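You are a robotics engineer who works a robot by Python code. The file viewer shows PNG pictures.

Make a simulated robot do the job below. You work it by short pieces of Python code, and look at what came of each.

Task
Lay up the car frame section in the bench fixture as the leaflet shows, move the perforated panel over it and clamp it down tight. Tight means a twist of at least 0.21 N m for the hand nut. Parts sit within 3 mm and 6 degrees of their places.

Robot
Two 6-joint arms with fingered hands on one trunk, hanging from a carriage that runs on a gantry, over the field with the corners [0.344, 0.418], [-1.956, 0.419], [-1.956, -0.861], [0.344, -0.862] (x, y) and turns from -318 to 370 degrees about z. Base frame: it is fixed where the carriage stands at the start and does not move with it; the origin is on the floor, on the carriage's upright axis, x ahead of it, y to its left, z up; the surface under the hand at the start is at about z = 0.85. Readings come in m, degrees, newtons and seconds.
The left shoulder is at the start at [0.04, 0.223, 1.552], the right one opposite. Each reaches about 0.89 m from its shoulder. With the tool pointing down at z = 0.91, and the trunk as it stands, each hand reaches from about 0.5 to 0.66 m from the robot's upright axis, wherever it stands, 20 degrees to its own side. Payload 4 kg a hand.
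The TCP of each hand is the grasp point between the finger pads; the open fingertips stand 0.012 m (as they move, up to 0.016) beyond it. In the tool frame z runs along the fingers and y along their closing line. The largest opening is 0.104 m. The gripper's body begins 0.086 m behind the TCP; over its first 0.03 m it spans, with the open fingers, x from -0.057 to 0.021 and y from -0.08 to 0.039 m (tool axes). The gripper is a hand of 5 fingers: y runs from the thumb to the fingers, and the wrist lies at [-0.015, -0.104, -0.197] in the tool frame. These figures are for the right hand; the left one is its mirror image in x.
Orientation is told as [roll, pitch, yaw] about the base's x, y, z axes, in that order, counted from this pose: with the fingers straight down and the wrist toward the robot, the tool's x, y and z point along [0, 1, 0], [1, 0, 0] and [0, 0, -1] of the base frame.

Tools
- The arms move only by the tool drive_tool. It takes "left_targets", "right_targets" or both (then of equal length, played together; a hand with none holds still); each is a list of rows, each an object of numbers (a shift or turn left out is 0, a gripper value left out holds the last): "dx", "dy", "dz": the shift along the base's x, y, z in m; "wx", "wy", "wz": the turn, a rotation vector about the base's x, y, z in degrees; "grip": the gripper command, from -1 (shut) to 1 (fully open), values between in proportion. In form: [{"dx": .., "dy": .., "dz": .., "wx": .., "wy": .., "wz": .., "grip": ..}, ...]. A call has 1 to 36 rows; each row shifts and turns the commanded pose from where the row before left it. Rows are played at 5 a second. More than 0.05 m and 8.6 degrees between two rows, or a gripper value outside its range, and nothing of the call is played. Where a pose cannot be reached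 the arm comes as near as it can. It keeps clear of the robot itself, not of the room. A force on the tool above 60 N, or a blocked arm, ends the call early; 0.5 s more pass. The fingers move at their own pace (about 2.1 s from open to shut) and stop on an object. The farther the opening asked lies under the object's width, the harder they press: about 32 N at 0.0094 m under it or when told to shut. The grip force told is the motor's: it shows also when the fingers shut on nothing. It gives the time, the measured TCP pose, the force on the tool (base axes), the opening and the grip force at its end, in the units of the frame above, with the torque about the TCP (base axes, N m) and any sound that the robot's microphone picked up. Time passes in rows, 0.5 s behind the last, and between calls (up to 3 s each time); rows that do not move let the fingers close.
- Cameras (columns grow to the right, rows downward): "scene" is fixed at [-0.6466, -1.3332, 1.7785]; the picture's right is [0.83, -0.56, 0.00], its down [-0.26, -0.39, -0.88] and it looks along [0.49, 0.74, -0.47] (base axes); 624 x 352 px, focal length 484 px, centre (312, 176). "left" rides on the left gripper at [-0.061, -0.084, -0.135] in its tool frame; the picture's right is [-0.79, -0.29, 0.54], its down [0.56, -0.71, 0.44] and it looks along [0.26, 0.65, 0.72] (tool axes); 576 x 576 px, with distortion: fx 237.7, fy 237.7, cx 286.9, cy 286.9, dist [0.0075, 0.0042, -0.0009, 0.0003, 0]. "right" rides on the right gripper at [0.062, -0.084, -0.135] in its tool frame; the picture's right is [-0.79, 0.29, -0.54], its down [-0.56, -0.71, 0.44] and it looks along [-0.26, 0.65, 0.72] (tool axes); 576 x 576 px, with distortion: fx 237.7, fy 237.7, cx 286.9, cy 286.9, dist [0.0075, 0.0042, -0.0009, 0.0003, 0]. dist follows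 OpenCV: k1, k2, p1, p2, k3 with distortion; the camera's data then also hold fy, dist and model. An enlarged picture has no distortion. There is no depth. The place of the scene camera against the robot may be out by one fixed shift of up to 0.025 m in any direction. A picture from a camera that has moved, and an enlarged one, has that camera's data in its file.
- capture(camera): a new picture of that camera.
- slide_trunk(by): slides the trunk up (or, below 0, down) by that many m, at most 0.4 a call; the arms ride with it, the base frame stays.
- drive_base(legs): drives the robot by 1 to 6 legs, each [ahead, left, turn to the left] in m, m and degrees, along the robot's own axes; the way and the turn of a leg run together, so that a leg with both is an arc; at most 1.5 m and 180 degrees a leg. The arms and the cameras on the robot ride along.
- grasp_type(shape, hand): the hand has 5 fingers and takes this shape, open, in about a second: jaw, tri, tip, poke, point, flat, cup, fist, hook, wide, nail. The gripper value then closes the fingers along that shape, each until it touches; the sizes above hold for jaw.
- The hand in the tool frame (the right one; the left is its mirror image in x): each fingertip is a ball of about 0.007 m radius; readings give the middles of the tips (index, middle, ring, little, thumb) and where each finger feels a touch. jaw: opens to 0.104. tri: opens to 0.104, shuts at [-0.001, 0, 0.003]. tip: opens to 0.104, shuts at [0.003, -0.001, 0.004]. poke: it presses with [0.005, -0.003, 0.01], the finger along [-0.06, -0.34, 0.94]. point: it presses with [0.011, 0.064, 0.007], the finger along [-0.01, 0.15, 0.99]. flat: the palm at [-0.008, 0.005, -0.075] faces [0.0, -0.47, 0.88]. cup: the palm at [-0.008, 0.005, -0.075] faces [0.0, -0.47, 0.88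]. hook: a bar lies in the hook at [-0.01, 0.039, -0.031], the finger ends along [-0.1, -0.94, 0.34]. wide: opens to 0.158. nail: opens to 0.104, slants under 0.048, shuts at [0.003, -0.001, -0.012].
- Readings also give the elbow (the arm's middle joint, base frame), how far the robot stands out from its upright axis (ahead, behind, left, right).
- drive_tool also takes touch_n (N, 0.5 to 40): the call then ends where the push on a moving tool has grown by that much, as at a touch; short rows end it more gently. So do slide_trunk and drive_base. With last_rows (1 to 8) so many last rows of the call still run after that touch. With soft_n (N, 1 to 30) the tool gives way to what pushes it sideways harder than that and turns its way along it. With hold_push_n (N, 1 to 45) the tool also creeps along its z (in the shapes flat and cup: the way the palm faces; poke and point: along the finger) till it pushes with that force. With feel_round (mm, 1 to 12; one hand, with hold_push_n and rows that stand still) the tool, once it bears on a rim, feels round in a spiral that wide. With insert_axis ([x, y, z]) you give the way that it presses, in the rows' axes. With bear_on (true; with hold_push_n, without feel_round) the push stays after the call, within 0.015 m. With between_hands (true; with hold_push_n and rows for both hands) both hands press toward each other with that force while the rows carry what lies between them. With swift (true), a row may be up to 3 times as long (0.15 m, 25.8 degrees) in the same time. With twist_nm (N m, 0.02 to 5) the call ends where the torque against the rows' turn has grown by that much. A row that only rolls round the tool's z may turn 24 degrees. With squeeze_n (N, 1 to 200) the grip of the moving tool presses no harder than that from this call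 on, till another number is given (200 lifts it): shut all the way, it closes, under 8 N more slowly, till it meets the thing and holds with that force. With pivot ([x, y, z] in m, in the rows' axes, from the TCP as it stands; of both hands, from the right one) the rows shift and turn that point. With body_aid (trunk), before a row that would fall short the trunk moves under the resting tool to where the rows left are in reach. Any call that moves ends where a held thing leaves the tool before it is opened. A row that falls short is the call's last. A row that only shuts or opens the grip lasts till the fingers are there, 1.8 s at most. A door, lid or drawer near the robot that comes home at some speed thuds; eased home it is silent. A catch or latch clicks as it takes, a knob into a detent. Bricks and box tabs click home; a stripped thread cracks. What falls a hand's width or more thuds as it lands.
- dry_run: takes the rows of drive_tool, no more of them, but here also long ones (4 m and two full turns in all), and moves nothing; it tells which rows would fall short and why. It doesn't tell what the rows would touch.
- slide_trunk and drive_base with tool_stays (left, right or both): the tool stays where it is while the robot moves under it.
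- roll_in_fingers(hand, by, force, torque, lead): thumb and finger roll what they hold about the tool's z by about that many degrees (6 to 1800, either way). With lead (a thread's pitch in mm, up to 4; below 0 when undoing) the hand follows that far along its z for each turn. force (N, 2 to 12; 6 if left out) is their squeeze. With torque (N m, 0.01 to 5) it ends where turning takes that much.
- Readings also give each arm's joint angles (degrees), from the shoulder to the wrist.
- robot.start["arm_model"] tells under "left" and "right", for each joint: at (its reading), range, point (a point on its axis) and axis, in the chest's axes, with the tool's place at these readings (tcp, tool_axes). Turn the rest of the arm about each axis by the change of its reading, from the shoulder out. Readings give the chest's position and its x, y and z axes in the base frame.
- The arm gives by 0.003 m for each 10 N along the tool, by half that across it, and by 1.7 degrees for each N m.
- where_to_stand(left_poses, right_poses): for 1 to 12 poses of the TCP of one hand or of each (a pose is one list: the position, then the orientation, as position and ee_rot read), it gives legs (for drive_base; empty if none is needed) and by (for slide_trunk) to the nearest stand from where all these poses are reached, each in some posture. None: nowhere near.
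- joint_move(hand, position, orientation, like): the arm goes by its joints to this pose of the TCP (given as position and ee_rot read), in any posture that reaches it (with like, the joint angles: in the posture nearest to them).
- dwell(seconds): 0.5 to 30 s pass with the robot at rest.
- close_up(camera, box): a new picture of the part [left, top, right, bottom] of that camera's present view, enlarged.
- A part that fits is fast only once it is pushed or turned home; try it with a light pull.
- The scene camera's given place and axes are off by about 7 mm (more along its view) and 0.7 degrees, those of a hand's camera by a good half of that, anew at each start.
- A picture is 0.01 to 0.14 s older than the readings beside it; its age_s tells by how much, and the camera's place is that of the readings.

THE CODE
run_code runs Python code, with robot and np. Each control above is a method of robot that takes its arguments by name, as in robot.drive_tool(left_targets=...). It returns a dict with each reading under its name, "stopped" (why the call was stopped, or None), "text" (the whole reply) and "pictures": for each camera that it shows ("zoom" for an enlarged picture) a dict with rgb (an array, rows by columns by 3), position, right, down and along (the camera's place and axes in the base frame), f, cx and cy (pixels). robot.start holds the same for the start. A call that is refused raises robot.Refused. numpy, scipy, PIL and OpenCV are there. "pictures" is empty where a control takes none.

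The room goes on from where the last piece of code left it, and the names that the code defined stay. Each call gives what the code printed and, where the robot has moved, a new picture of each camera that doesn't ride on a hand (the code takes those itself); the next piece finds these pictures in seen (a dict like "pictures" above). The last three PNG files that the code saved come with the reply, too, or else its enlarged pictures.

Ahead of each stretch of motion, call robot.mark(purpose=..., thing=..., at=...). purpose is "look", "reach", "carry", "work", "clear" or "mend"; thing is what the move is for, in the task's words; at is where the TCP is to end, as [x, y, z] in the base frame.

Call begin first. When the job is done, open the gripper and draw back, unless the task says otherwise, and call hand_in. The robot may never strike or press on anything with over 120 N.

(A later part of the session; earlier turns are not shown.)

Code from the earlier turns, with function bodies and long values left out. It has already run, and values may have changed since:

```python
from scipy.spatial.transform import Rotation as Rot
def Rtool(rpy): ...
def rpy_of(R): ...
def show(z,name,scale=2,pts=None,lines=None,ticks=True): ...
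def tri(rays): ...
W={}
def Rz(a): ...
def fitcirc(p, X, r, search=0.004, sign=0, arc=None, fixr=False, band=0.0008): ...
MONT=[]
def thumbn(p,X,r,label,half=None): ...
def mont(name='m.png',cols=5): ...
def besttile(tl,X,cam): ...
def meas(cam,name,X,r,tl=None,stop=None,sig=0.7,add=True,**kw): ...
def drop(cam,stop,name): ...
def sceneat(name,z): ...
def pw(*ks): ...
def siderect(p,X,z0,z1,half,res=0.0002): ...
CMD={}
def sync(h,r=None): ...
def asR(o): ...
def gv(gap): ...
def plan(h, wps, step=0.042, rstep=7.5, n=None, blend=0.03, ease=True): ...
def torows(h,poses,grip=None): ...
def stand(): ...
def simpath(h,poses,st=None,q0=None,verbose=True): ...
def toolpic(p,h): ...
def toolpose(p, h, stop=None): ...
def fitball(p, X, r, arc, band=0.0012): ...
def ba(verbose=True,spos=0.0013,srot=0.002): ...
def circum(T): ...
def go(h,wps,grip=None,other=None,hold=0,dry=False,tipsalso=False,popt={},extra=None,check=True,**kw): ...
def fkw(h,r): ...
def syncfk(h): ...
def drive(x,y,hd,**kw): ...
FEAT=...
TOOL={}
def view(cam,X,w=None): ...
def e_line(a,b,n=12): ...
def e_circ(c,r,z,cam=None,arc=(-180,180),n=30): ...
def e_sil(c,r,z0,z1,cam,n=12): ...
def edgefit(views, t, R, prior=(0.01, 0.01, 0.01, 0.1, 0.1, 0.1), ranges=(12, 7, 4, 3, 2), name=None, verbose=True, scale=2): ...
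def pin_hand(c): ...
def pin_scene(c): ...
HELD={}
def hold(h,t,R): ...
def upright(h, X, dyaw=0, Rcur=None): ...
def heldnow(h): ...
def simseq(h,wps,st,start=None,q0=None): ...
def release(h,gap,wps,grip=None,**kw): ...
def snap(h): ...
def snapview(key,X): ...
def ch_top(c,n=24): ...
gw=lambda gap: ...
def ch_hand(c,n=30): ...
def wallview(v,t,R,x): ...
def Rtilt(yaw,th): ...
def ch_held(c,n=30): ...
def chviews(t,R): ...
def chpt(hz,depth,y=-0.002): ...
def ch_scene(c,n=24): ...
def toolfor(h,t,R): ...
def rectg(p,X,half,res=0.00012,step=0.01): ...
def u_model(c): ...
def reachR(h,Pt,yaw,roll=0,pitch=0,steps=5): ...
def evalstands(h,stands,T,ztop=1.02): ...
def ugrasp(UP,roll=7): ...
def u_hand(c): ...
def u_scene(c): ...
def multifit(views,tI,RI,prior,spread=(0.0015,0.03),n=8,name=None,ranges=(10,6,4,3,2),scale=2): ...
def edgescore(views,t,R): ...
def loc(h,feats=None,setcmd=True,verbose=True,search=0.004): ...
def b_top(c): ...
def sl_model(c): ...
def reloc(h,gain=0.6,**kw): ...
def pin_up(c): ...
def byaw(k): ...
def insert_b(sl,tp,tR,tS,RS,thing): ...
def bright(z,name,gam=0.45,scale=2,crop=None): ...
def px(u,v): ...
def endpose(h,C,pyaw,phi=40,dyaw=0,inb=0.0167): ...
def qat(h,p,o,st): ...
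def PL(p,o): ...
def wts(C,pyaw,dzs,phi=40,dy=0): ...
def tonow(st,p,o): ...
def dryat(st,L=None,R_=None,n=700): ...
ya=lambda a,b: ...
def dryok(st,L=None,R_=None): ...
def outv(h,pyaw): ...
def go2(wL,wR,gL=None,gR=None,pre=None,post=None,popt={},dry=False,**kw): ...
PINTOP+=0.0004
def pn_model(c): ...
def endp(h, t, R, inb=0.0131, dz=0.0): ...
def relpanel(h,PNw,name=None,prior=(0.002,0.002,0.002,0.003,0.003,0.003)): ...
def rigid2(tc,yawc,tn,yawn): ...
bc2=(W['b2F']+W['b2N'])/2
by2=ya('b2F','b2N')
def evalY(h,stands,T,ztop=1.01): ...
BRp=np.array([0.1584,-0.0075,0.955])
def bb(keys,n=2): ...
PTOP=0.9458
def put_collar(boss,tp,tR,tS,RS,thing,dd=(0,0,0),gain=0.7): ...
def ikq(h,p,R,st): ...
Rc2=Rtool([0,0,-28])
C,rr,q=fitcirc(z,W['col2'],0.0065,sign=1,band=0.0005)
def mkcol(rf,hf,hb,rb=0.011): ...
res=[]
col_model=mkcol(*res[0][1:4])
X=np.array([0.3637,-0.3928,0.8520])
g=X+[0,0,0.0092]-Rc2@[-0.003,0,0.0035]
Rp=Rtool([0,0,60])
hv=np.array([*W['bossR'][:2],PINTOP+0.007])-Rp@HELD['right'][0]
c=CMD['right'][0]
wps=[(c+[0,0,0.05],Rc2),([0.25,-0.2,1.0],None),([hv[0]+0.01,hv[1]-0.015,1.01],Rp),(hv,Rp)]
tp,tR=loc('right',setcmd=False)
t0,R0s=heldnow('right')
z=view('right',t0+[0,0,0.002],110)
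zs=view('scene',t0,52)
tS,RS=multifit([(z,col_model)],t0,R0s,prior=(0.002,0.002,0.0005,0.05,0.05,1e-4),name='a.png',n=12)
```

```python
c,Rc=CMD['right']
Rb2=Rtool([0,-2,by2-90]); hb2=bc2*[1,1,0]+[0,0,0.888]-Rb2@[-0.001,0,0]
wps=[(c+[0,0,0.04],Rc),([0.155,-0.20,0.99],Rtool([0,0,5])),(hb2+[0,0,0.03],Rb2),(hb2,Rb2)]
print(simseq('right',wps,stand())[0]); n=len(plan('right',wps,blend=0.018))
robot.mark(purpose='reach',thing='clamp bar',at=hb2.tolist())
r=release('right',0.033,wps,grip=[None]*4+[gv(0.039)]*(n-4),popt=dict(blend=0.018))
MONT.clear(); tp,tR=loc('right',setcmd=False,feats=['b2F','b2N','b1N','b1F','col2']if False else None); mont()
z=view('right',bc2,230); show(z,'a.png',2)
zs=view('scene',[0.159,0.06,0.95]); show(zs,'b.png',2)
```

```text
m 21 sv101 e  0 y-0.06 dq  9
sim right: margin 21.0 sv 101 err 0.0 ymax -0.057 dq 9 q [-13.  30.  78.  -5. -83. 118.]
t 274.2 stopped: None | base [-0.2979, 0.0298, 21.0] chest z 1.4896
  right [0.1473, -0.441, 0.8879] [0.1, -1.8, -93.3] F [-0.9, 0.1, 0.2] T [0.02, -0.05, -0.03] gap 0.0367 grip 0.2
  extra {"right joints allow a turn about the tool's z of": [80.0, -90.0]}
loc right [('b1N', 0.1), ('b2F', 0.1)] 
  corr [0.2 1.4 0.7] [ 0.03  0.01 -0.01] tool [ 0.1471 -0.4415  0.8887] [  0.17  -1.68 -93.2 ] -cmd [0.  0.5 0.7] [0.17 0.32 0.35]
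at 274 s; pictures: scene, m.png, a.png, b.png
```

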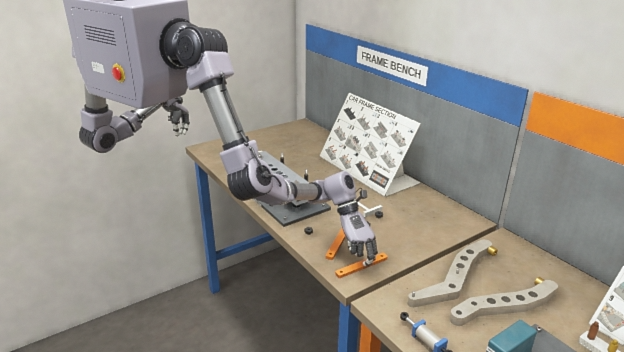

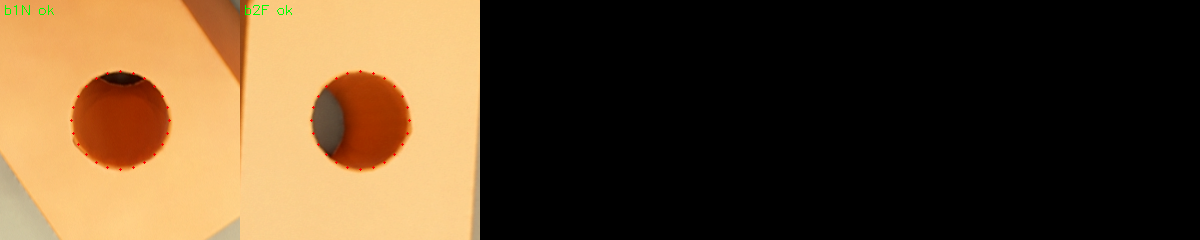

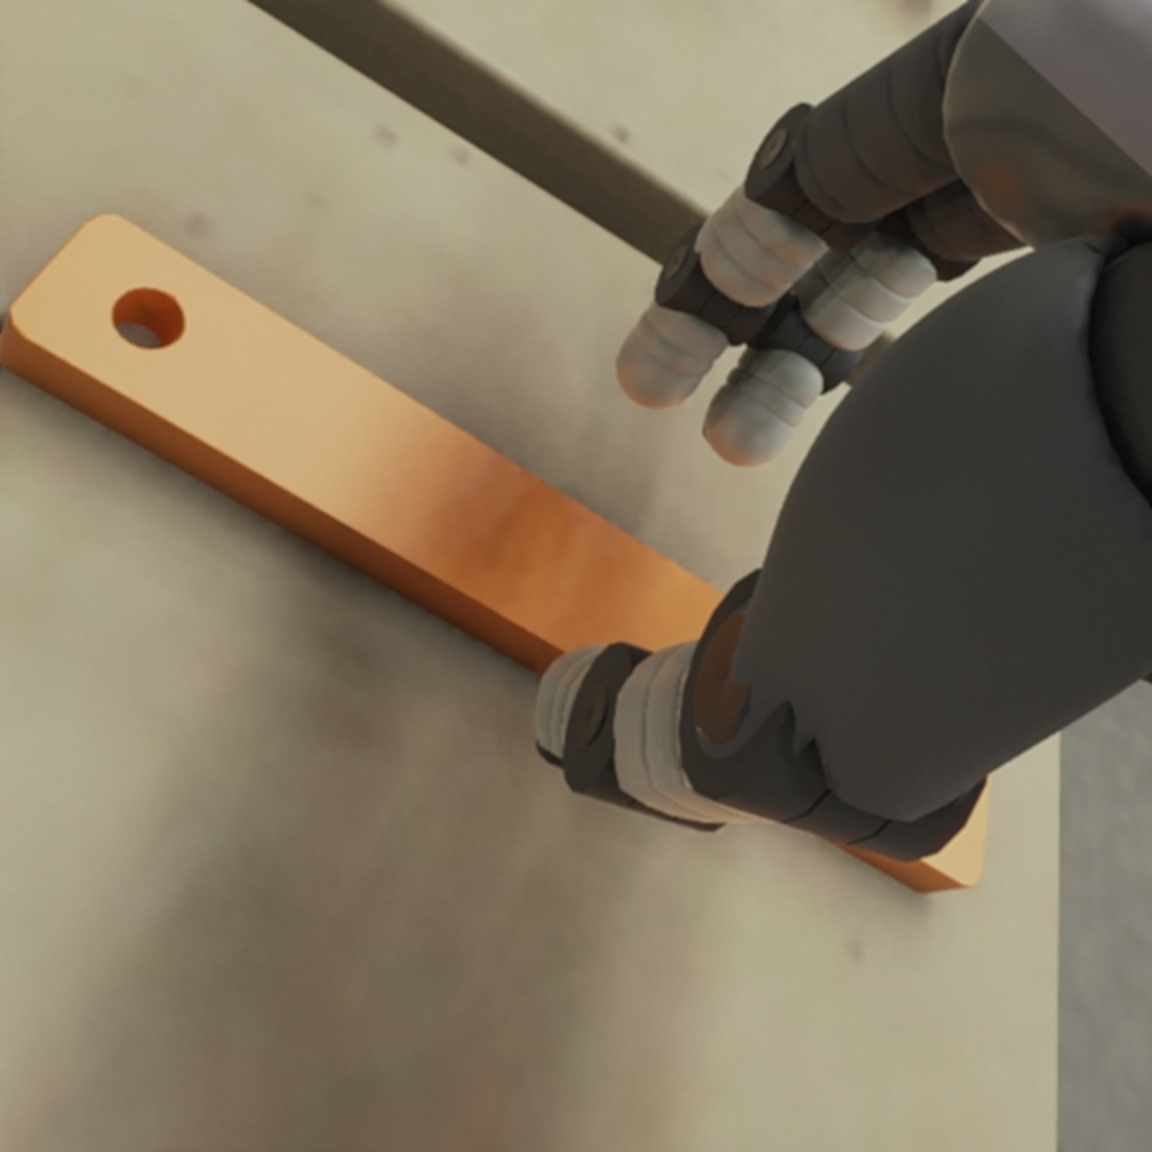

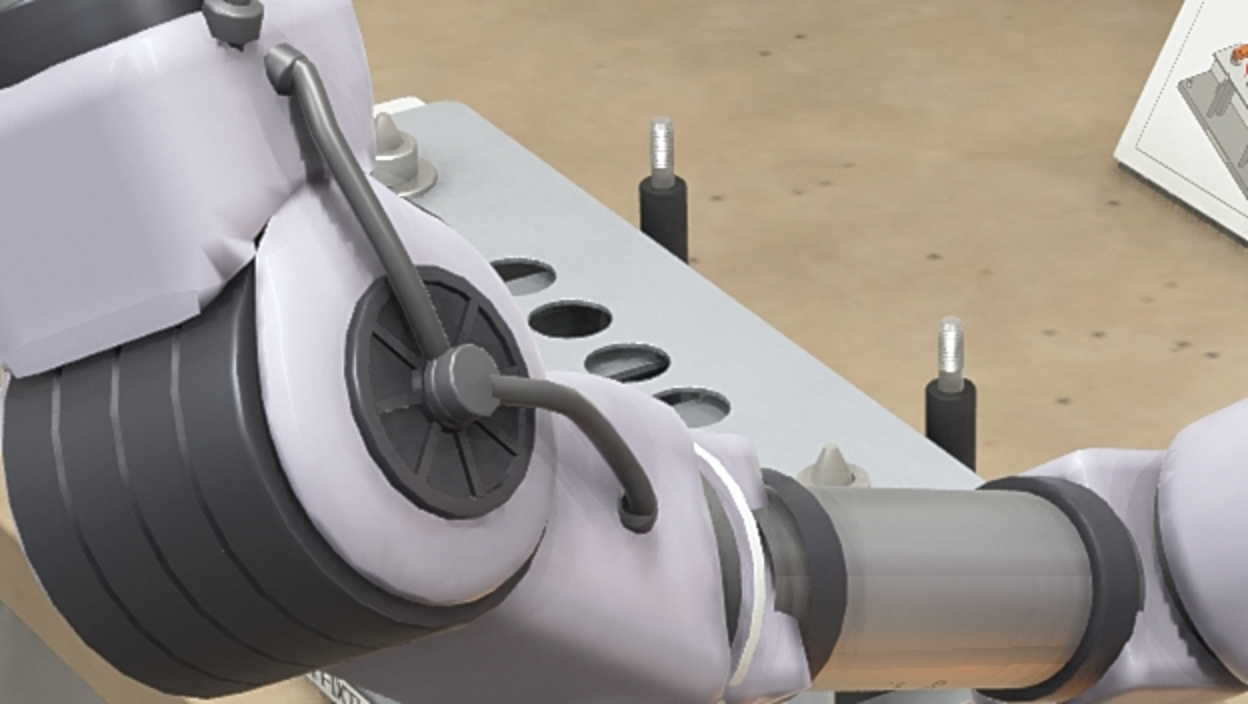

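```python
def mkbar(hl,hw,th=0.010):
    def f(c):
        sy=1 if c[1]>0 else -1; r=0.0035
        E=[e_line([-hl+r,s*hw,0],[hl-r,s*hw,0],50) for s in (-1,1)]+[e_line([s*hl,-hw+r,0],[s*hl,hw-r,0],8) for s in (-1,1)]+[e_circ((s*0.075,0),0.00475,0,None,n=24) for s in (-1,1)]
        if abs(c[1])>hw+0.01: E.append(e_line([-hl+r,sy*hw,-th],[hl-r,sy*hw,-th],40))
        return E
    return f
Rb=Rz(by2); vs=[view('right',bc2+Rb@[0.055,0,0],130),view('right',bc2+Rb@[-0.05,0,0],130)]
res=[]
for hl in (0.085,0.086,0.087,0.088,0.089,0.09):
    for hw in (0.010,0.0105,0.011,0.0115,0.012):
        f=mkbar(hl,hw); t,R=edgefit([(v,f) for v in vs],bc2,Rb,prior=(0.0003,0.0003,0.0003,1e-3,1e-3,2e-3),ranges=(4,2),verbose=False); res.append((round(edgescore([(v,f) for v in vs],t,R)),hl,hw,t))
res.sort(key=lambda a:-a[0]); print(res[:4]); bar_model=mkbar(res[0][1],res[0][2])
BF=edgefit([(v,bar_model) for v in vs],bc2,Rb,prior=(0.001,0.001,0.001,1e-3,1e-3,5e-3),ranges=(4,3,2),name='a.png',scale=1)
```

```text
[(1034, 0.09, 0.012, array([ 0.1459, -0.4422,  0.8612])), (982, 0.087, 0.012, array([ 0.146 , -0.4424,  0.861 ])), (978, 0.086, 0.012, array([ 0.146 , -0.4423,  0.8611])), (977, 0.088, 0.012, array([ 0.146 , -0.4424,  0.8609]))]
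fit t [ 0.1459 -0.4423  0.8612] rpy [ 0.1   0.1  -3.68] inl ['78/109', '35/112'] sd [0.03 0.04 0.07] [0.05 0.05 0.03]
at 274 s; pictures: a.png
```

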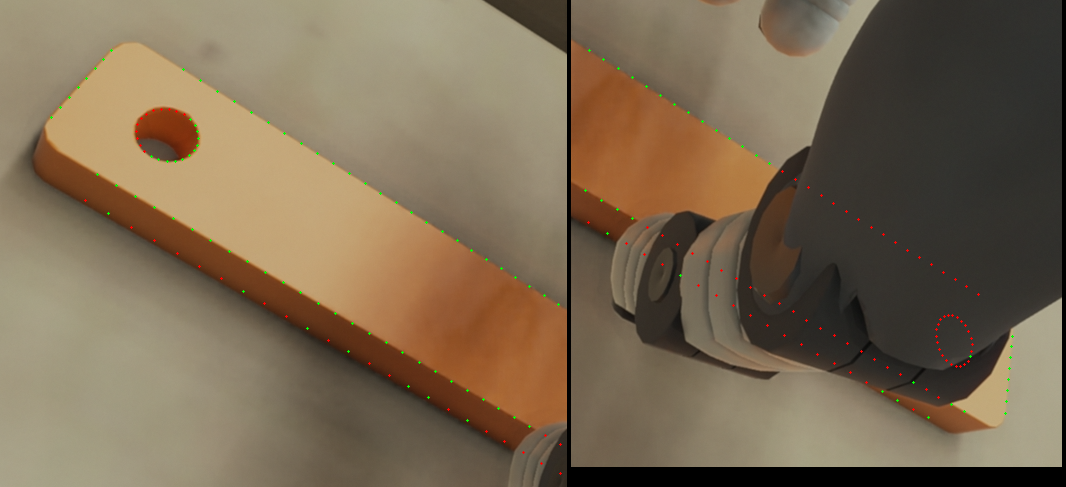

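```python
for k in ('b2F','b2N'): FEAT.pop(k,None)
c0=CMD['right']; CMD['right']=[c0[0]+0.6*(tp-c0[0]),Rot.from_rotvec(0.6*Rot.from_matrix(tR@c0[1].T).as_rotvec()).as_matrix()@c0[1]]
Rb2=Rtool([0,-2,-93.6]); X=np.array([0.146,-0.4423,0.8614]); g=X+[0,0,-0.003]-Rb2@[-0.001,0,0.0036]
robot.mark(purpose='reach',thing='clamp bar',at=g.tolist())
r=go('right',[(g,Rb2)],popt=dict(step=0.012),extra=[{},{}],tipsalso=True)
```

```text
sim right: margin 33.3 sv 113 err 0.0 ymax -0.236 dq 3 q [-11.  28.  71.  -8. -78. 118.]
t 275.6 stopped: None | base [-0.2979, 0.0298, 21.0] chest z 1.4896
  right [0.1466, -0.4428, 0.8625] [-0.1, -1.6, -93.7] F [-1.5, -1.1, 5.3] T [0.13, 0.02, 0.05] gap 0.0386 grip 0.0
   tips [[0.0081, 0.0271, 0.0044], [-0.0092, 0.0265, 0.0044], [-0.0258, -0.0068, -0.056], [-0.0421, -0.0094, -0.0623], [-0.0011, -0.0273, 0.0022]] q [-10.9, 28.0, 0.0, 71.5, -6.9, -77.9, 118.3]
  extra {'left_mean force': [0.12, -0.59, -0.28], 'right_mean force': [-1.22, 0.21, 5.36], 'right_touch': [None, None, None, None, [0.0019, -0.0309, 0.0115]], "right joints allow a turn about the tool's z of": [80.0, -90.0]}
  fk-cmd mm [-0.4 -1.7  0.3]
at 276 s; pictures: scene
```

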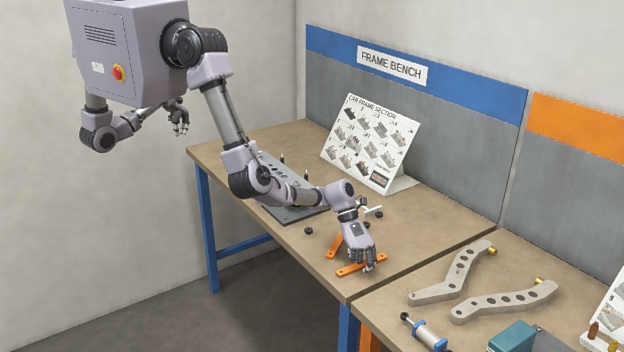

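```python
Rb2=Rtool([0,-0.4,-93.6]); g=g+[0,0,0.001]
r=go('right',[(g,Rb2)],extra=[dict(grip=gv(0.012)),{},{}],squeeze_n=24,tipsalso=True)
show(view('right',X,200),'a.png',2)
```

```text
sim right: margin 37.2 sv 113 err 0.0 ymax -0.240 dq 2 q [-11.  29.  72.  -5. -78. 118.]
t 278.0 stopped: None | base [-0.2979, 0.0298, 21.0] chest z 1.4896
  right [0.1465, -0.4424, 0.8622] [0.0, -0.5, -93.7] F [0.9, 1.0, -0.4] T [0.0, 0.01, 0.01] gap 0.0169 grip 16.2
   tips [[0.0075, 0.015, 0.0038], [-0.0108, 0.0162, 0.0034], [-0.0268, -0.0039, -0.0661], [-0.0428, -0.0064, -0.07], [0.0004, -0.0182, 0.0033]] q [-11.4, 28.6, 0.0, 72.1, -5.3, -77.5, 118.2]
  extra {'left_mean force': [-0.2, 0.21, -0.03], 'right_mean force': [0.23, 0.47, 0.26], 'right_touch': [[0.0067, 0.0114, 0.0041], [-0.0097, 0.0105, 0.0035], None, None, [0.0003, -0.0131, 0.0027]], "right joints allow a turn about the tool's z of": [80.0, -90.0]}
  fk-cmd mm [-0.7 -1.7 -0.8]
at 278 s; pictures: scene, a.png
```

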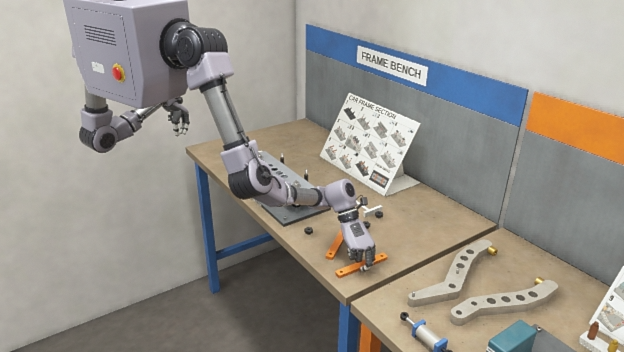

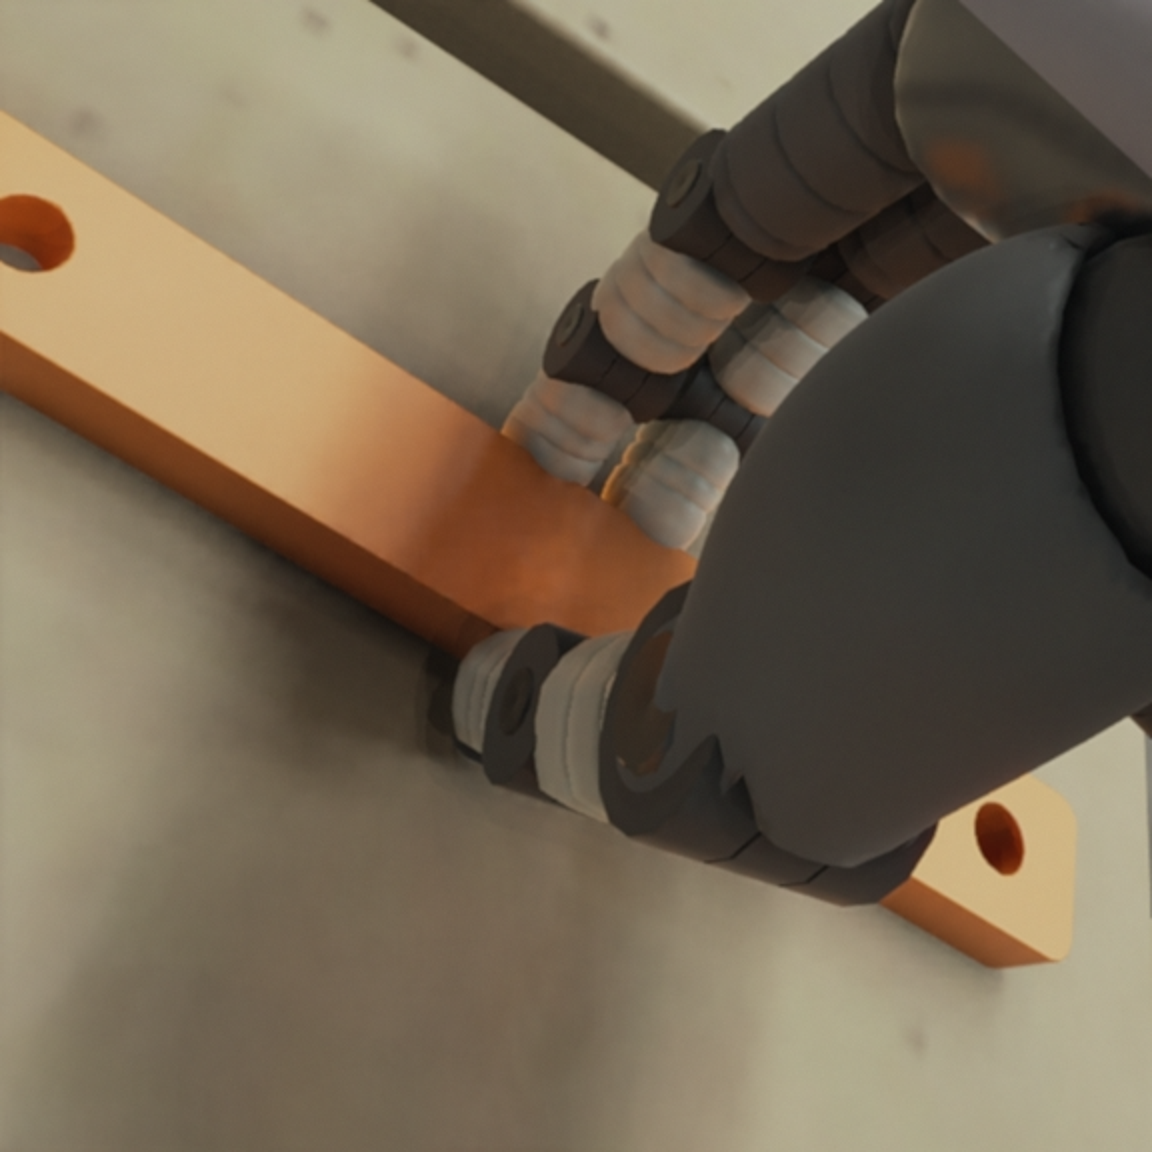

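```python
robot.mark(purpose='carry',thing='clamp bar',at=BRp.tolist())
c=CMD['right'][0]
r=go('right',[(c+[0,0,0.02],None)],popt=dict(step=0.008),extra=[{},{}],tipsalso=True)
def fitbar(t0,R0s,name='a.png',n=8,prior=(0.002,0.002,0.002,0.05,0.03,0.03)):
    vs=[view('right',t0+R0s@[s*0.06,0,0],130) for s in (1,-1)]
    return multifit([(v,bar_model) for v in vs],t0,R0s,prior=prior,spread=(0.001,0.01),n=n,name=name,scale=1)
t,R=fitbar(X+[0,0,0.02],Rz(-3.6))
TOOL['right']=toolpose(robot.capture(camera='right')['pictures']['right'],'right'); hold('right',t,R); print(HELD['right'][1])
```

```text
sim right: margin 33.7 sv 114 err 0.0 ymax -0.240 dq 2 q [-13.  31.  78.  -3. -81. 118.]
t 279.3 stopped: None | base [-0.2979, 0.0298, 21.0] chest z 1.4896
  right [0.1454, -0.4417, 0.8816] [-0.1, -0.5, -93.7] F [0.1, 0.2, -3.5] T [0.02, 0.0, 0.0] gap 0.017 grip 15.7
   tips [[0.0075, 0.015, 0.0038], [-0.0108, 0.0162, 0.0034], [-0.0268, -0.0039, -0.0661], [-0.0428, -0.0064, -0.07], [0.0004, -0.0182, 0.0033]] q [-13.8, 30.7, 0.0, 77.7, -3.0, -81.1, 118.5]
  extra {'left_mean force': [-0.2, 0.47, -0.27], 'right_mean force': [0.01, -0.07, -3.77], 'right_touch': [[0.0076, 0.0107, 0.004], [-0.0099, 0.0106, 0.0037], None, None, [-0.0003, -0.0131, 0.0028]], "right joints allow a turn about the tool's z of": [100.0, -90.0]}
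  fk-cmd mm [-2.1 -2.5 -0.7]
scores [1135.2, 1134.9, 1133.6, 1115.7, 1085.3, 1084.8, 1084.7, 1021.1]
fit t [ 0.1454 -0.4435  0.8809] rpy [ 1.54  0.47 -3.71] inl ['65/96', '48/102'] sd [0.05 0.07 0.1 ] [0.13 0.11 0.06]
held [-0.0009 -0.0003  0.0021] axis in tool [ 0.009   0.0369 -0.9993]
[[ 1.      0.0021  0.009 ]
 [ 0.0018 -0.9993  0.0369]
 [ 0.009  -0.0369 -0.9993]]
at 279 s; pictures: scene, a.png
```

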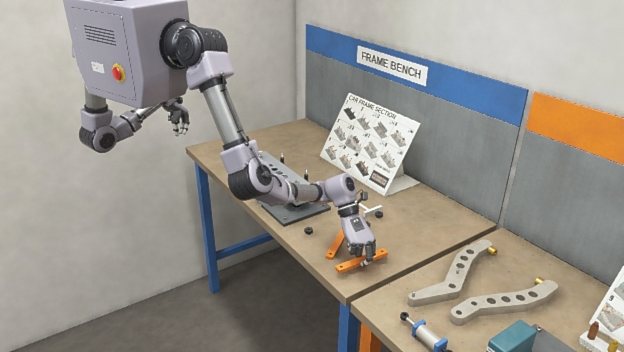

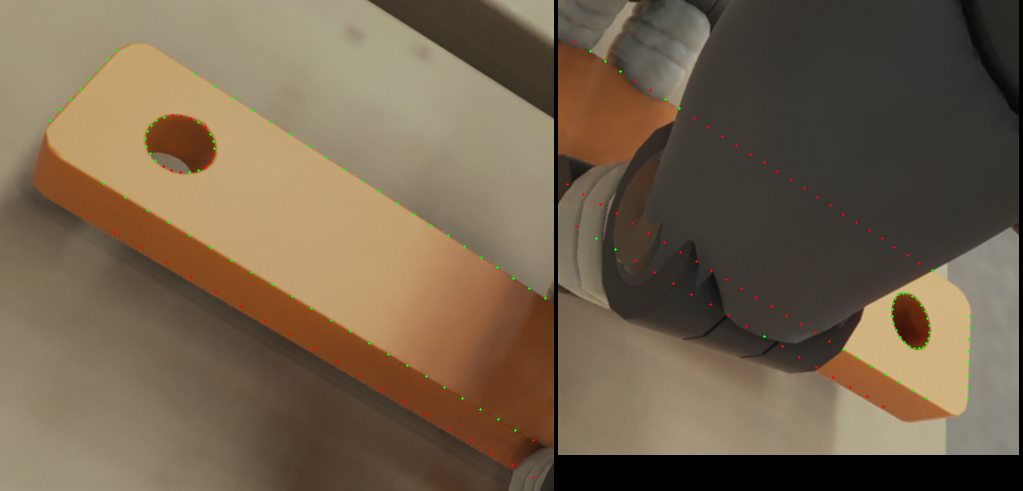

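```python
vb=view('right',X+[-0.0008,0.0003,0.0196],200); show(vb,'a.png',2)
show(view('scene',X+[0,0,0.02],52),'b.png',2)
```

```text
at 279 s; pictures: a.png, b.png
```

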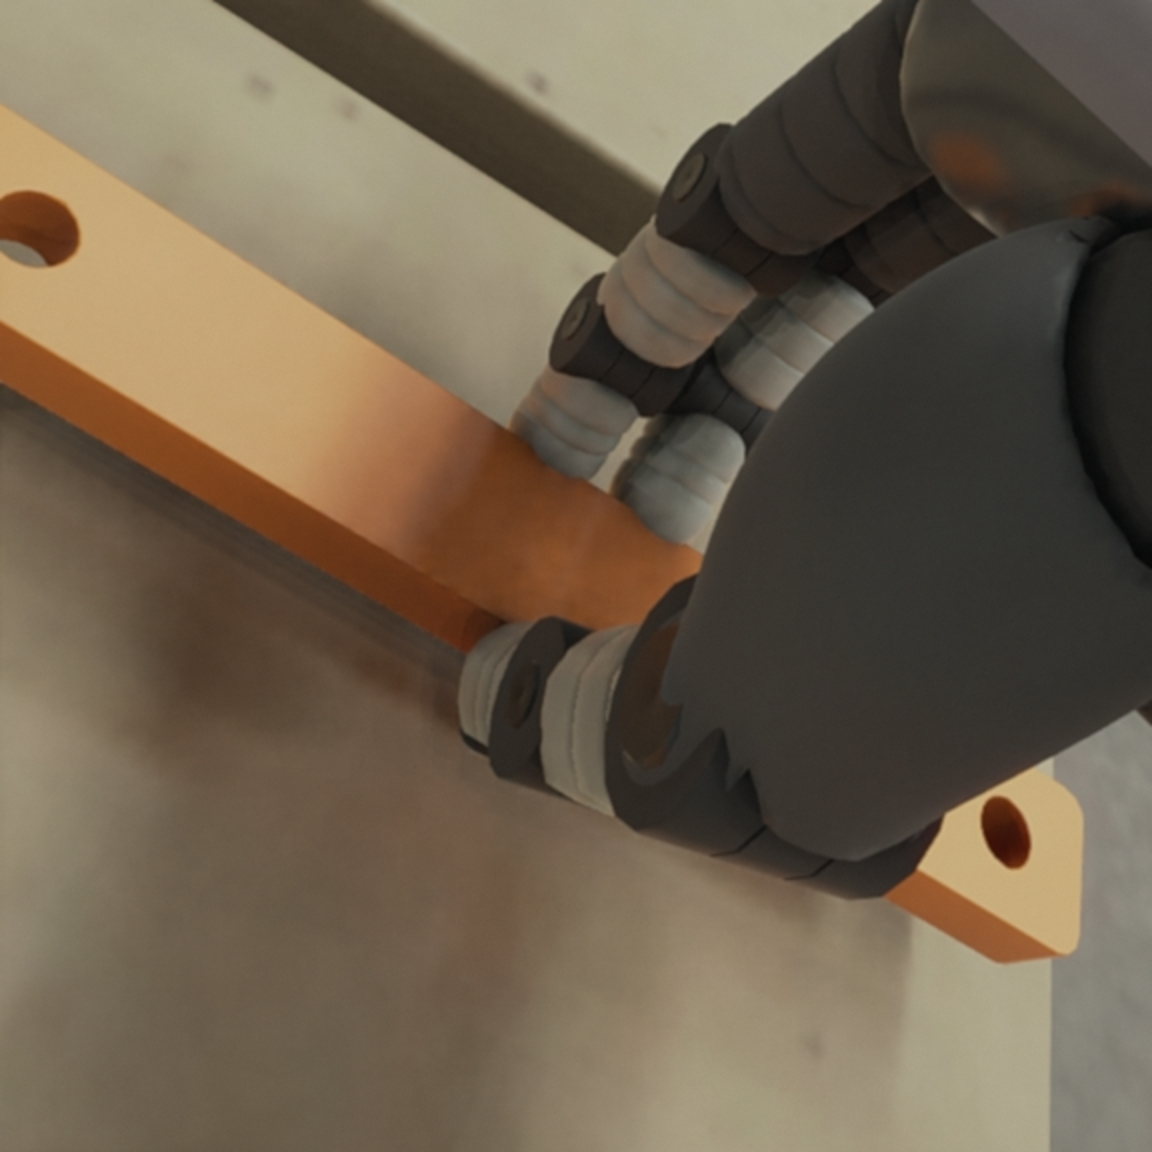

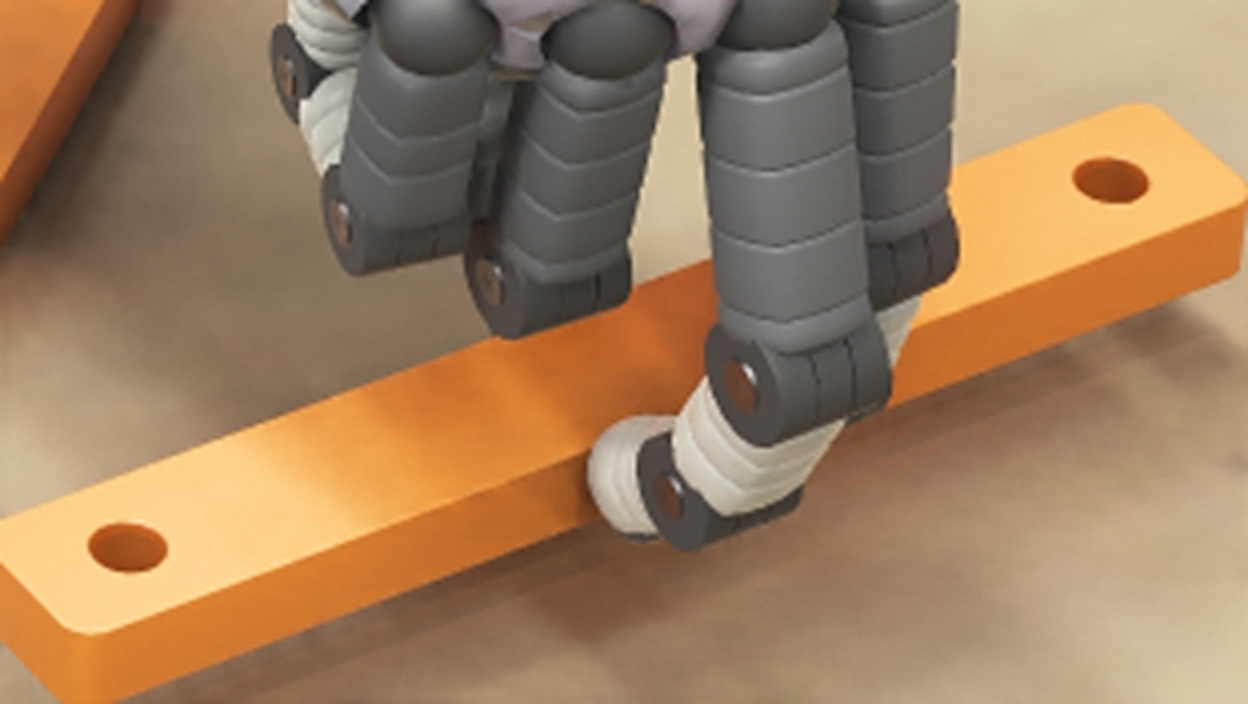

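```python
HELD['right']=(np.array([-0.0009,-0.0003,0.0015]),Rot.from_rotvec(0.5*Rot.from_matrix(HELD['right'][1]@np.diag([1,-1,-1.])).as_rotvec()).as_matrix()@np.diag([1,-1,-1.]))
def studpair(a,b):
    d=W[b]-W[a]; return (W[a]+W[b])/2,np.degrees(np.arctan2(d[1],d[0]))
mR,yR=studpair('stFR','stNR'); print(mR,yR)
hv,Rp=toolfor('right',mR+[0,0,0.015],Rz(yR)); c,Rc=CMD['right']; print(hv,rpy_of(Rp))
wps=[(c+[0,0.005,0.05],Rc),([0.17,-0.27,1.005],Rtool([0,0,-5])),([hv[0],hv[1]-0.03,1.015],Rtool([0,0,86])),(hv+[0,0,0.012],Rp),(hv,Rp)]
r=go('right',wps,popt=dict(blend=0.02,rstep=6.5),tipsalso=True)
MONT.clear(); tp,tR=loc('right',setcmd=False,feats=['scNL','scNR','stNL','stFL','scFL','nut1','nut2','nut3','nut4','scFR']); mont()
t0,R0s=heldnow('right'); print(t0)
tS,RS=fitbar(t0,R0s)
for s,k in ((1,'stNR'),(-1,'stFR')): print(k,tS+RS@[s*0.075,0,-0.010],W[k])
show(view('scene',mR),'b.png',2)
```

```text
[ 0.1584 -0.0076  0.9687] 179.97335781824407
[ 0.1575 -0.0073  0.9852] [ 0.2571 -1.0584 90.0271]
sim right: margin 17.3 sv 76 err 0.0 ymax -0.022 dq 9 q [  0.   6. 108.  41. -91. -61.]
t 286.3 stopped: None | base [-0.2979, 0.0298, 21.0] chest z 1.4896
  right [0.1566, -0.0079, 0.9849] [0.0, -1.1, 90.1] F [0.6, -0.4, -4.6] T [-0.02, 0.0, -0.02] gap 0.017 grip 16.2
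   tips [[0.0075, 0.015, 0.0038], [-0.0106, 0.015, 0.0039], [-0.0268, -0.0039, -0.0661], [-0.0428, -0.0064, -0.07], [0.0004, -0.0182, 0.0033]] q [-0.1, 6.7, 0.0, 107.9, 41.6, -90.4, -61.1]
  extra {'right_touch': [[0.0072, 0.0109, 0.0039], [-0.0102, 0.0104, 0.0037], None, None, [-0.0001, -0.0139, 0.0034]], "right joints allow a turn about the tool's z of": [50.0, -40.0]}
  fk-cmd mm [-1.3 -2.3 -1.2]
loc right [('scNR', 0.3), ('stNL', 0.1), ('scFR', 0.2)] 
  corr [-2.8 -1.7  1.2] [-0.08  0.07 -0.06] tool [ 0.1557 -0.0099  0.9856] [ 0.05 -1.14 89.94] -cmd [-1.9 -2.6  0.4] [-0.21 -0.09 -0.09]
[ 0.1566 -0.0102  0.9841]
scores [1134.0, 1133.2, 1133.1, 1088.7, 1088.7, 1088.6, 1088.3, 1088.3]
fit t [ 0.1571 -0.0119  0.985 ] rpy [   2.48   -1.45 -178.57] inl ['82/96', '38/102'] sd [0.03 0.07 0.12] [0.14 0.09 0.06]
stNR [ 0.0819 -0.0142  0.9769] [ 0.0834 -0.0075  0.9687]
stFR [ 0.2318 -0.0104  0.9731] [ 0.2334 -0.0076  0.9687]
at 286 s; pictures: scene, m.png, a.png, b.png
```

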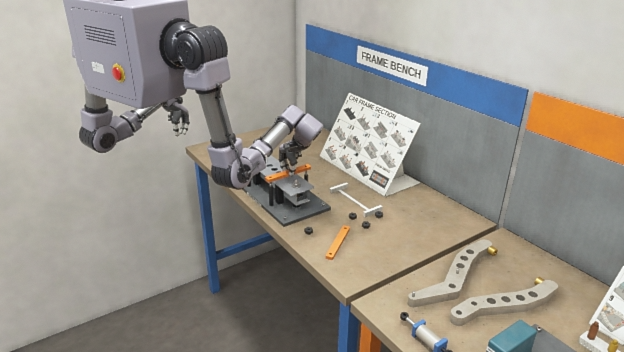

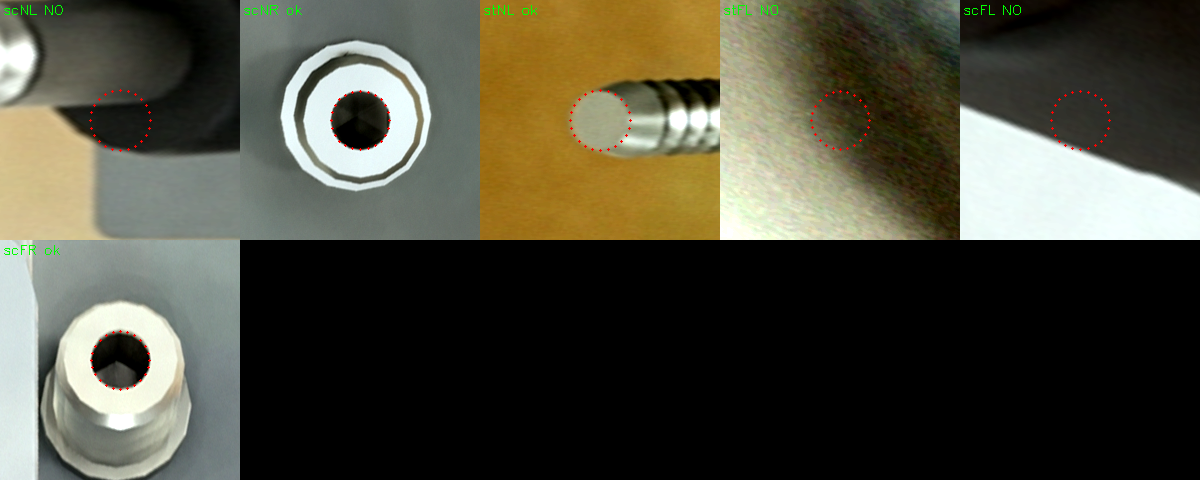

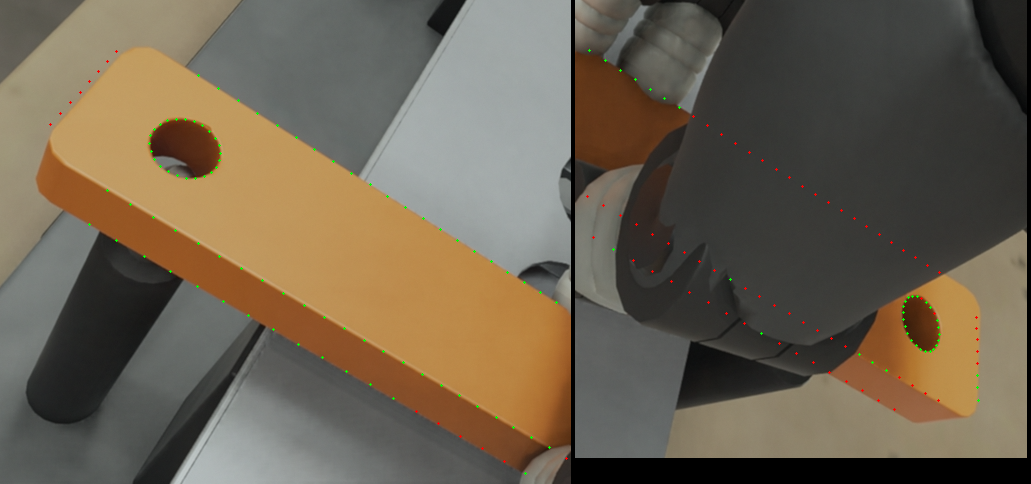

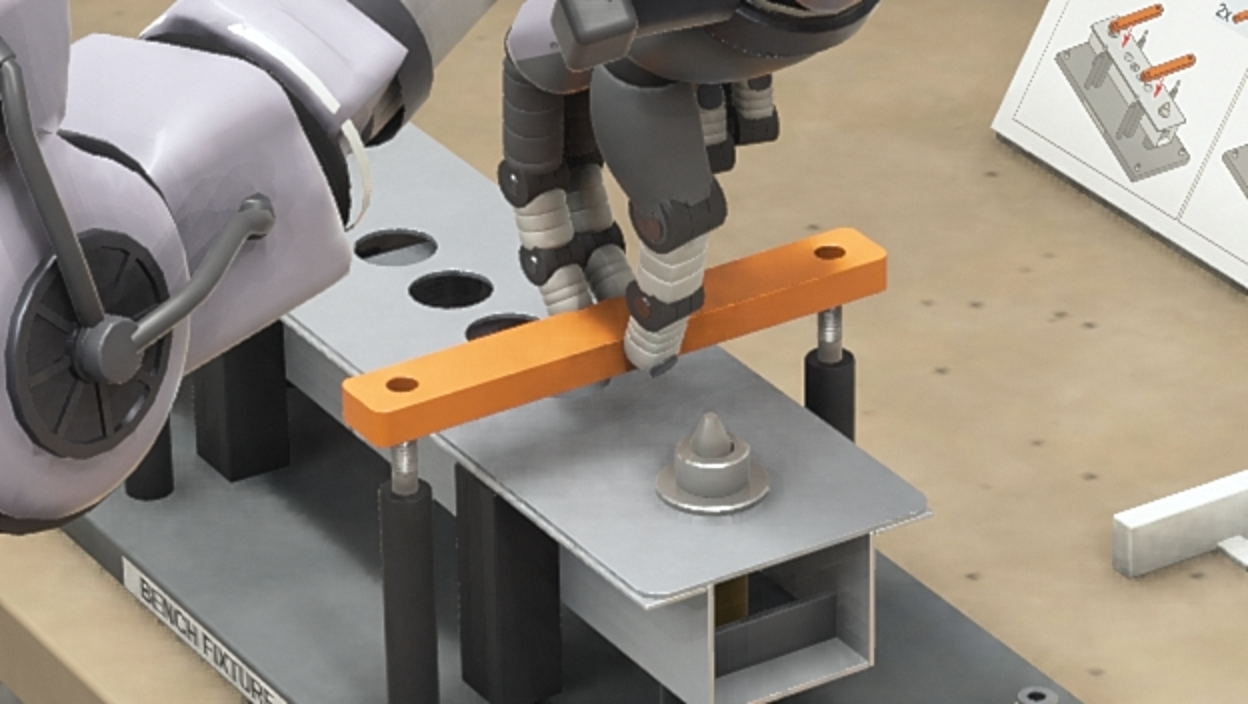

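```python
def relocpanel(h,PNw,pts_,prior=(0.002,0.002,0.002,0.002,0.002,0.002)):
    pass
def holes(tS,RS,verbose=True):
    out=[]; MONT.clear()
    for s in (1,-1):
        X=tS+RS@[s*0.075,0,0]; zh=view('right',X,96); zs=view('scene',X,52)
        for it in range(2):
            Ch,rh,qh=fitcirc(zh,X,0.00475,search=0.002,sign=1,band=0.0006); Cs,rs,qs=fitcirc(zs,X,0.00475,search=0.003,sign=1,band=0.0008)
            rays=[(p['position'],(C-p['position'])/np.linalg.norm(C-p['position'])) for p,C in ((zh,Ch),(zs,Cs))]; X=tri(rays)
        miss=np.linalg.norm(np.cross(X-rays[0][0],rays[0][1]))*2
        print(s,X,'r',round(rh*1e3,2),round(rs*1e3,2),'miss mm',round(miss*1e3,2)); out.append(X); thumbn(zh,Ch,rh,'h'); thumbn(zs,Cs,rs,'s')
    mont(); return out
HN,HF=holes(tS,RS)
zs=view('scene',mR+[0,-0.02,-0.01],104); show(zs,'b.png',2,pts=[[*W['bossR'][:2],PINTOP]]+[[*W[k][:2],0.945] for k in ('stNR','stFR')]+[W['scFR']])
def stud_m(c): return e_sil((0,0),0.008,-0.06,-0.004,c,20)+[e_circ((0,0),0.008,0,c,(-90,90),12)]
for k in ('stNR','stFR'):
    edgefit([(view('scene',W[k]-[0,0,0.04],52),stud_m)],np.array([*W[k][:2],0.945]),np.eye(3),prior=(0.001,0.001,0.001,1e-4,1e-4,1e-4),ranges=(8,4,3))
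edgefit([(view('right',W['stNR']-[0,0,0.05],110),stud_m)],np.array([*W['stNR'][:2],0.945]),np.eye(3),prior=(0.001,0.001,0.001,1e-4,1e-4,1e-4),ranges=(8,4,3),name='a.png')
```

```text
1 [ 0.0818 -0.0112  0.9827] r 4.85 4.78 miss mm 0.09
-1 [ 0.2319 -0.01    0.9832] r 4.8 4.74 miss mm 0.05
fit t [ 0.0837 -0.0071  0.9454] rpy [-0. -0. -0.] inl ['34/52'] sd [0.42 0.76 0.51] [0.01 0.01 0.01]
fit t [ 0.2339 -0.0072  0.9459] rpy [0. 0. 0.] inl ['24/52'] sd [0.49 0.73 0.48] [0.01 0.01 0.01]
fit t [ 0.0834 -0.0066  0.9451] rpy [-0.  0.  0.] inl ['47/52'] sd [0.02 0.16 0.35] [0.01 0.01 0.01]
at 286 s; pictures: m.png, b.png, a.png
```

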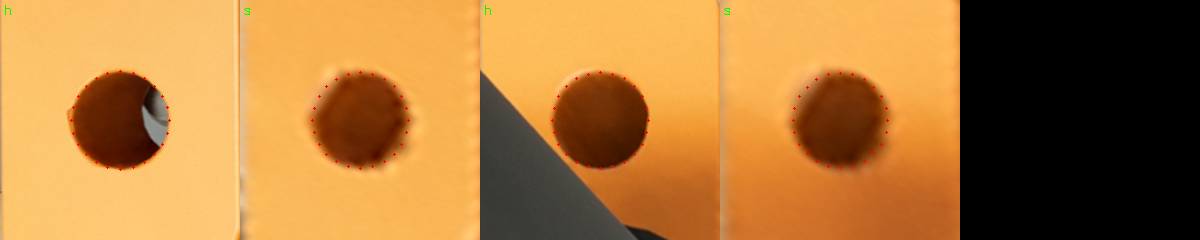

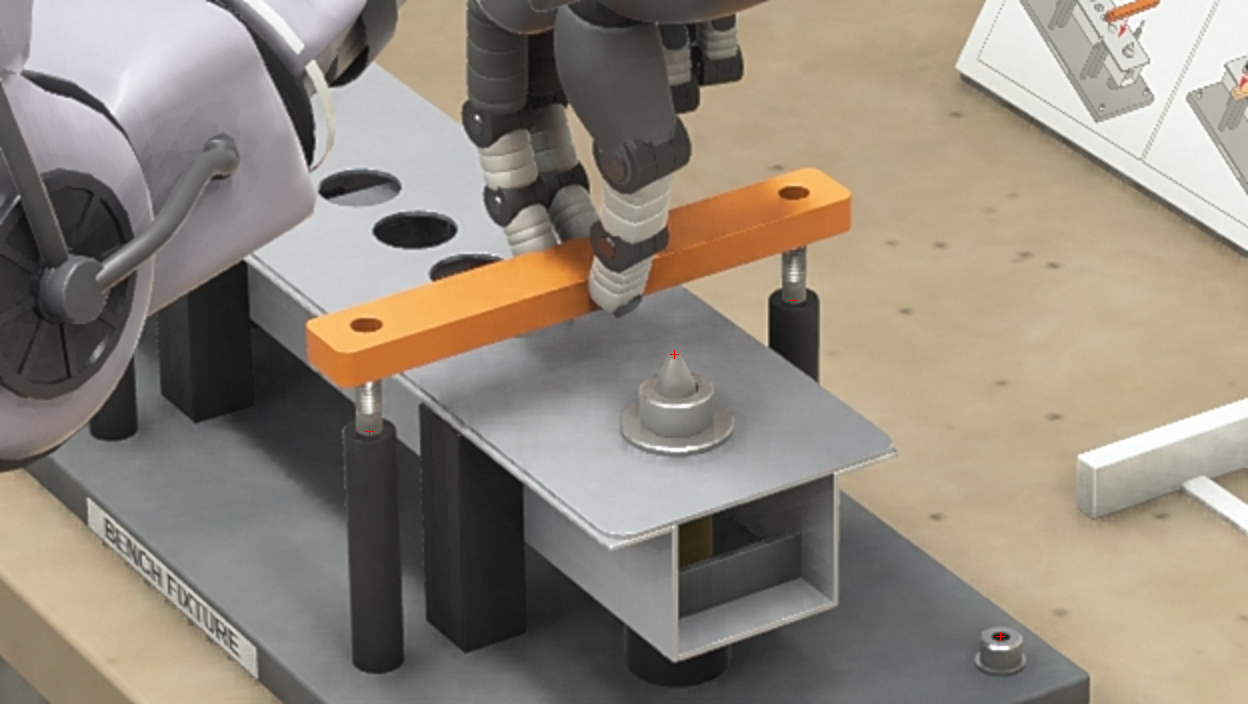

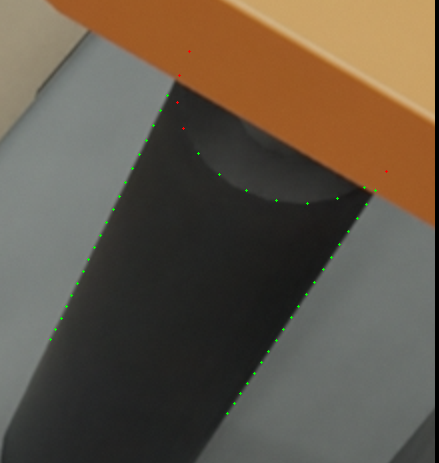

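```python
def barfix(HN,HF,SN,SF,zt,roll=0):
    c=(HN+HF)/2; d=HF-HN; yaw=np.degrees(np.arctan2(d[1],d[0])); pit=np.degrees(np.arctan2(d[2],np.hypot(d[0],d[1])))
    ds=np.array(SF)-SN; ys=np.degrees(np.arctan2(ds[1],ds[0])); tgt=np.array([*((np.array(SN)+SF)/2)[:2],zt])
    D=Rot.from_euler('xyz',[roll,pit,ys-yaw],degrees=True).as_matrix(); p,R=CMD['right']
    print('shift',((tgt-c)*1e3).round(1),'dyaw %.2f pitch %.2f'%(ys-yaw,pit)); return tgt+D@(p-c),D@R
SN,SF=np.array([0.0835,-0.0072]),np.array([0.2336,-0.0074])
p1,R1=barfix(HN,HF,SN,SF,0.9808,roll=1.0)
r=go('right',[(p1,R1)],popt=dict(step=0.003,rstep=1))
tp,tR=loc('right',setcmd=False,feats=['scNR','stNL','scFR'])
HN,HF=holes(np.array([0.1585,-0.0073,0.9808]),Rz(180))
edgefit([(view('right',W['stNR']-[0,0,0.05],110),stud_m)],np.array([*W['stNR'][:2],0.945]),np.eye(3),prior=(0.001,0.001,0.001,1e-4,1e-4,1e-4),ranges=(8,4,3))
show(view('right',HN,96),'a.png',1)
```

```text
shift [ 1.7  3.3 -2.1] dyaw -0.54 pitch 0.18
sim right: margin 17.3 sv 120 err 0.0 ymax -0.023 dq 1 q [  1.   6. 107.  42. -90. -61.]
t 287.3 stopped: None | base [-0.2979, 0.0298, 21.0] chest z 1.4896
  right [0.1583, -0.0048, 0.9826] [0.3, -1.8, 89.5] F [-0.1, -0.9, -3.6] T [0.02, 0.01, 0.01] gap 0.017 grip 15.8
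  extra {'right_touch': [[0.0075, 0.0108, 0.0039], [-0.0095, 0.0108, 0.0037], None, None, [-0.0004, -0.0131, 0.0032]], "right joints allow a turn about the tool's z of": [50.0, -40.0]}
  fk-cmd mm [-0.7 -2.1 -0.8]
loc right [('scNR', 0.2), ('stNL', 0.1), ('scFR', 0.2)] 
  corr [-1.9 -0.4  1.7] [-0.    0.05 -0.1 ] tool [ 0.1567 -0.0065  0.983 ] [ 0.25 -1.79 89.37] -cmd [-2.6 -2.5 -0.2] [-0.19  0.27 -0.12]
1 [ 0.0828 -0.0071  0.9802] r 4.87 4.8 miss mm 0.21
-1 [ 0.2331 -0.0073  0.9801] r 4.81 4.74 miss mm 0.04
fit t [ 0.0833 -0.0066  0.9453] rpy [-0.  0. -0.] inl ['47/52'] sd [0.02 0.15 0.35] [0.01 0.01 0.01]
at 287 s; pictures: scene, m.png, a.png
```

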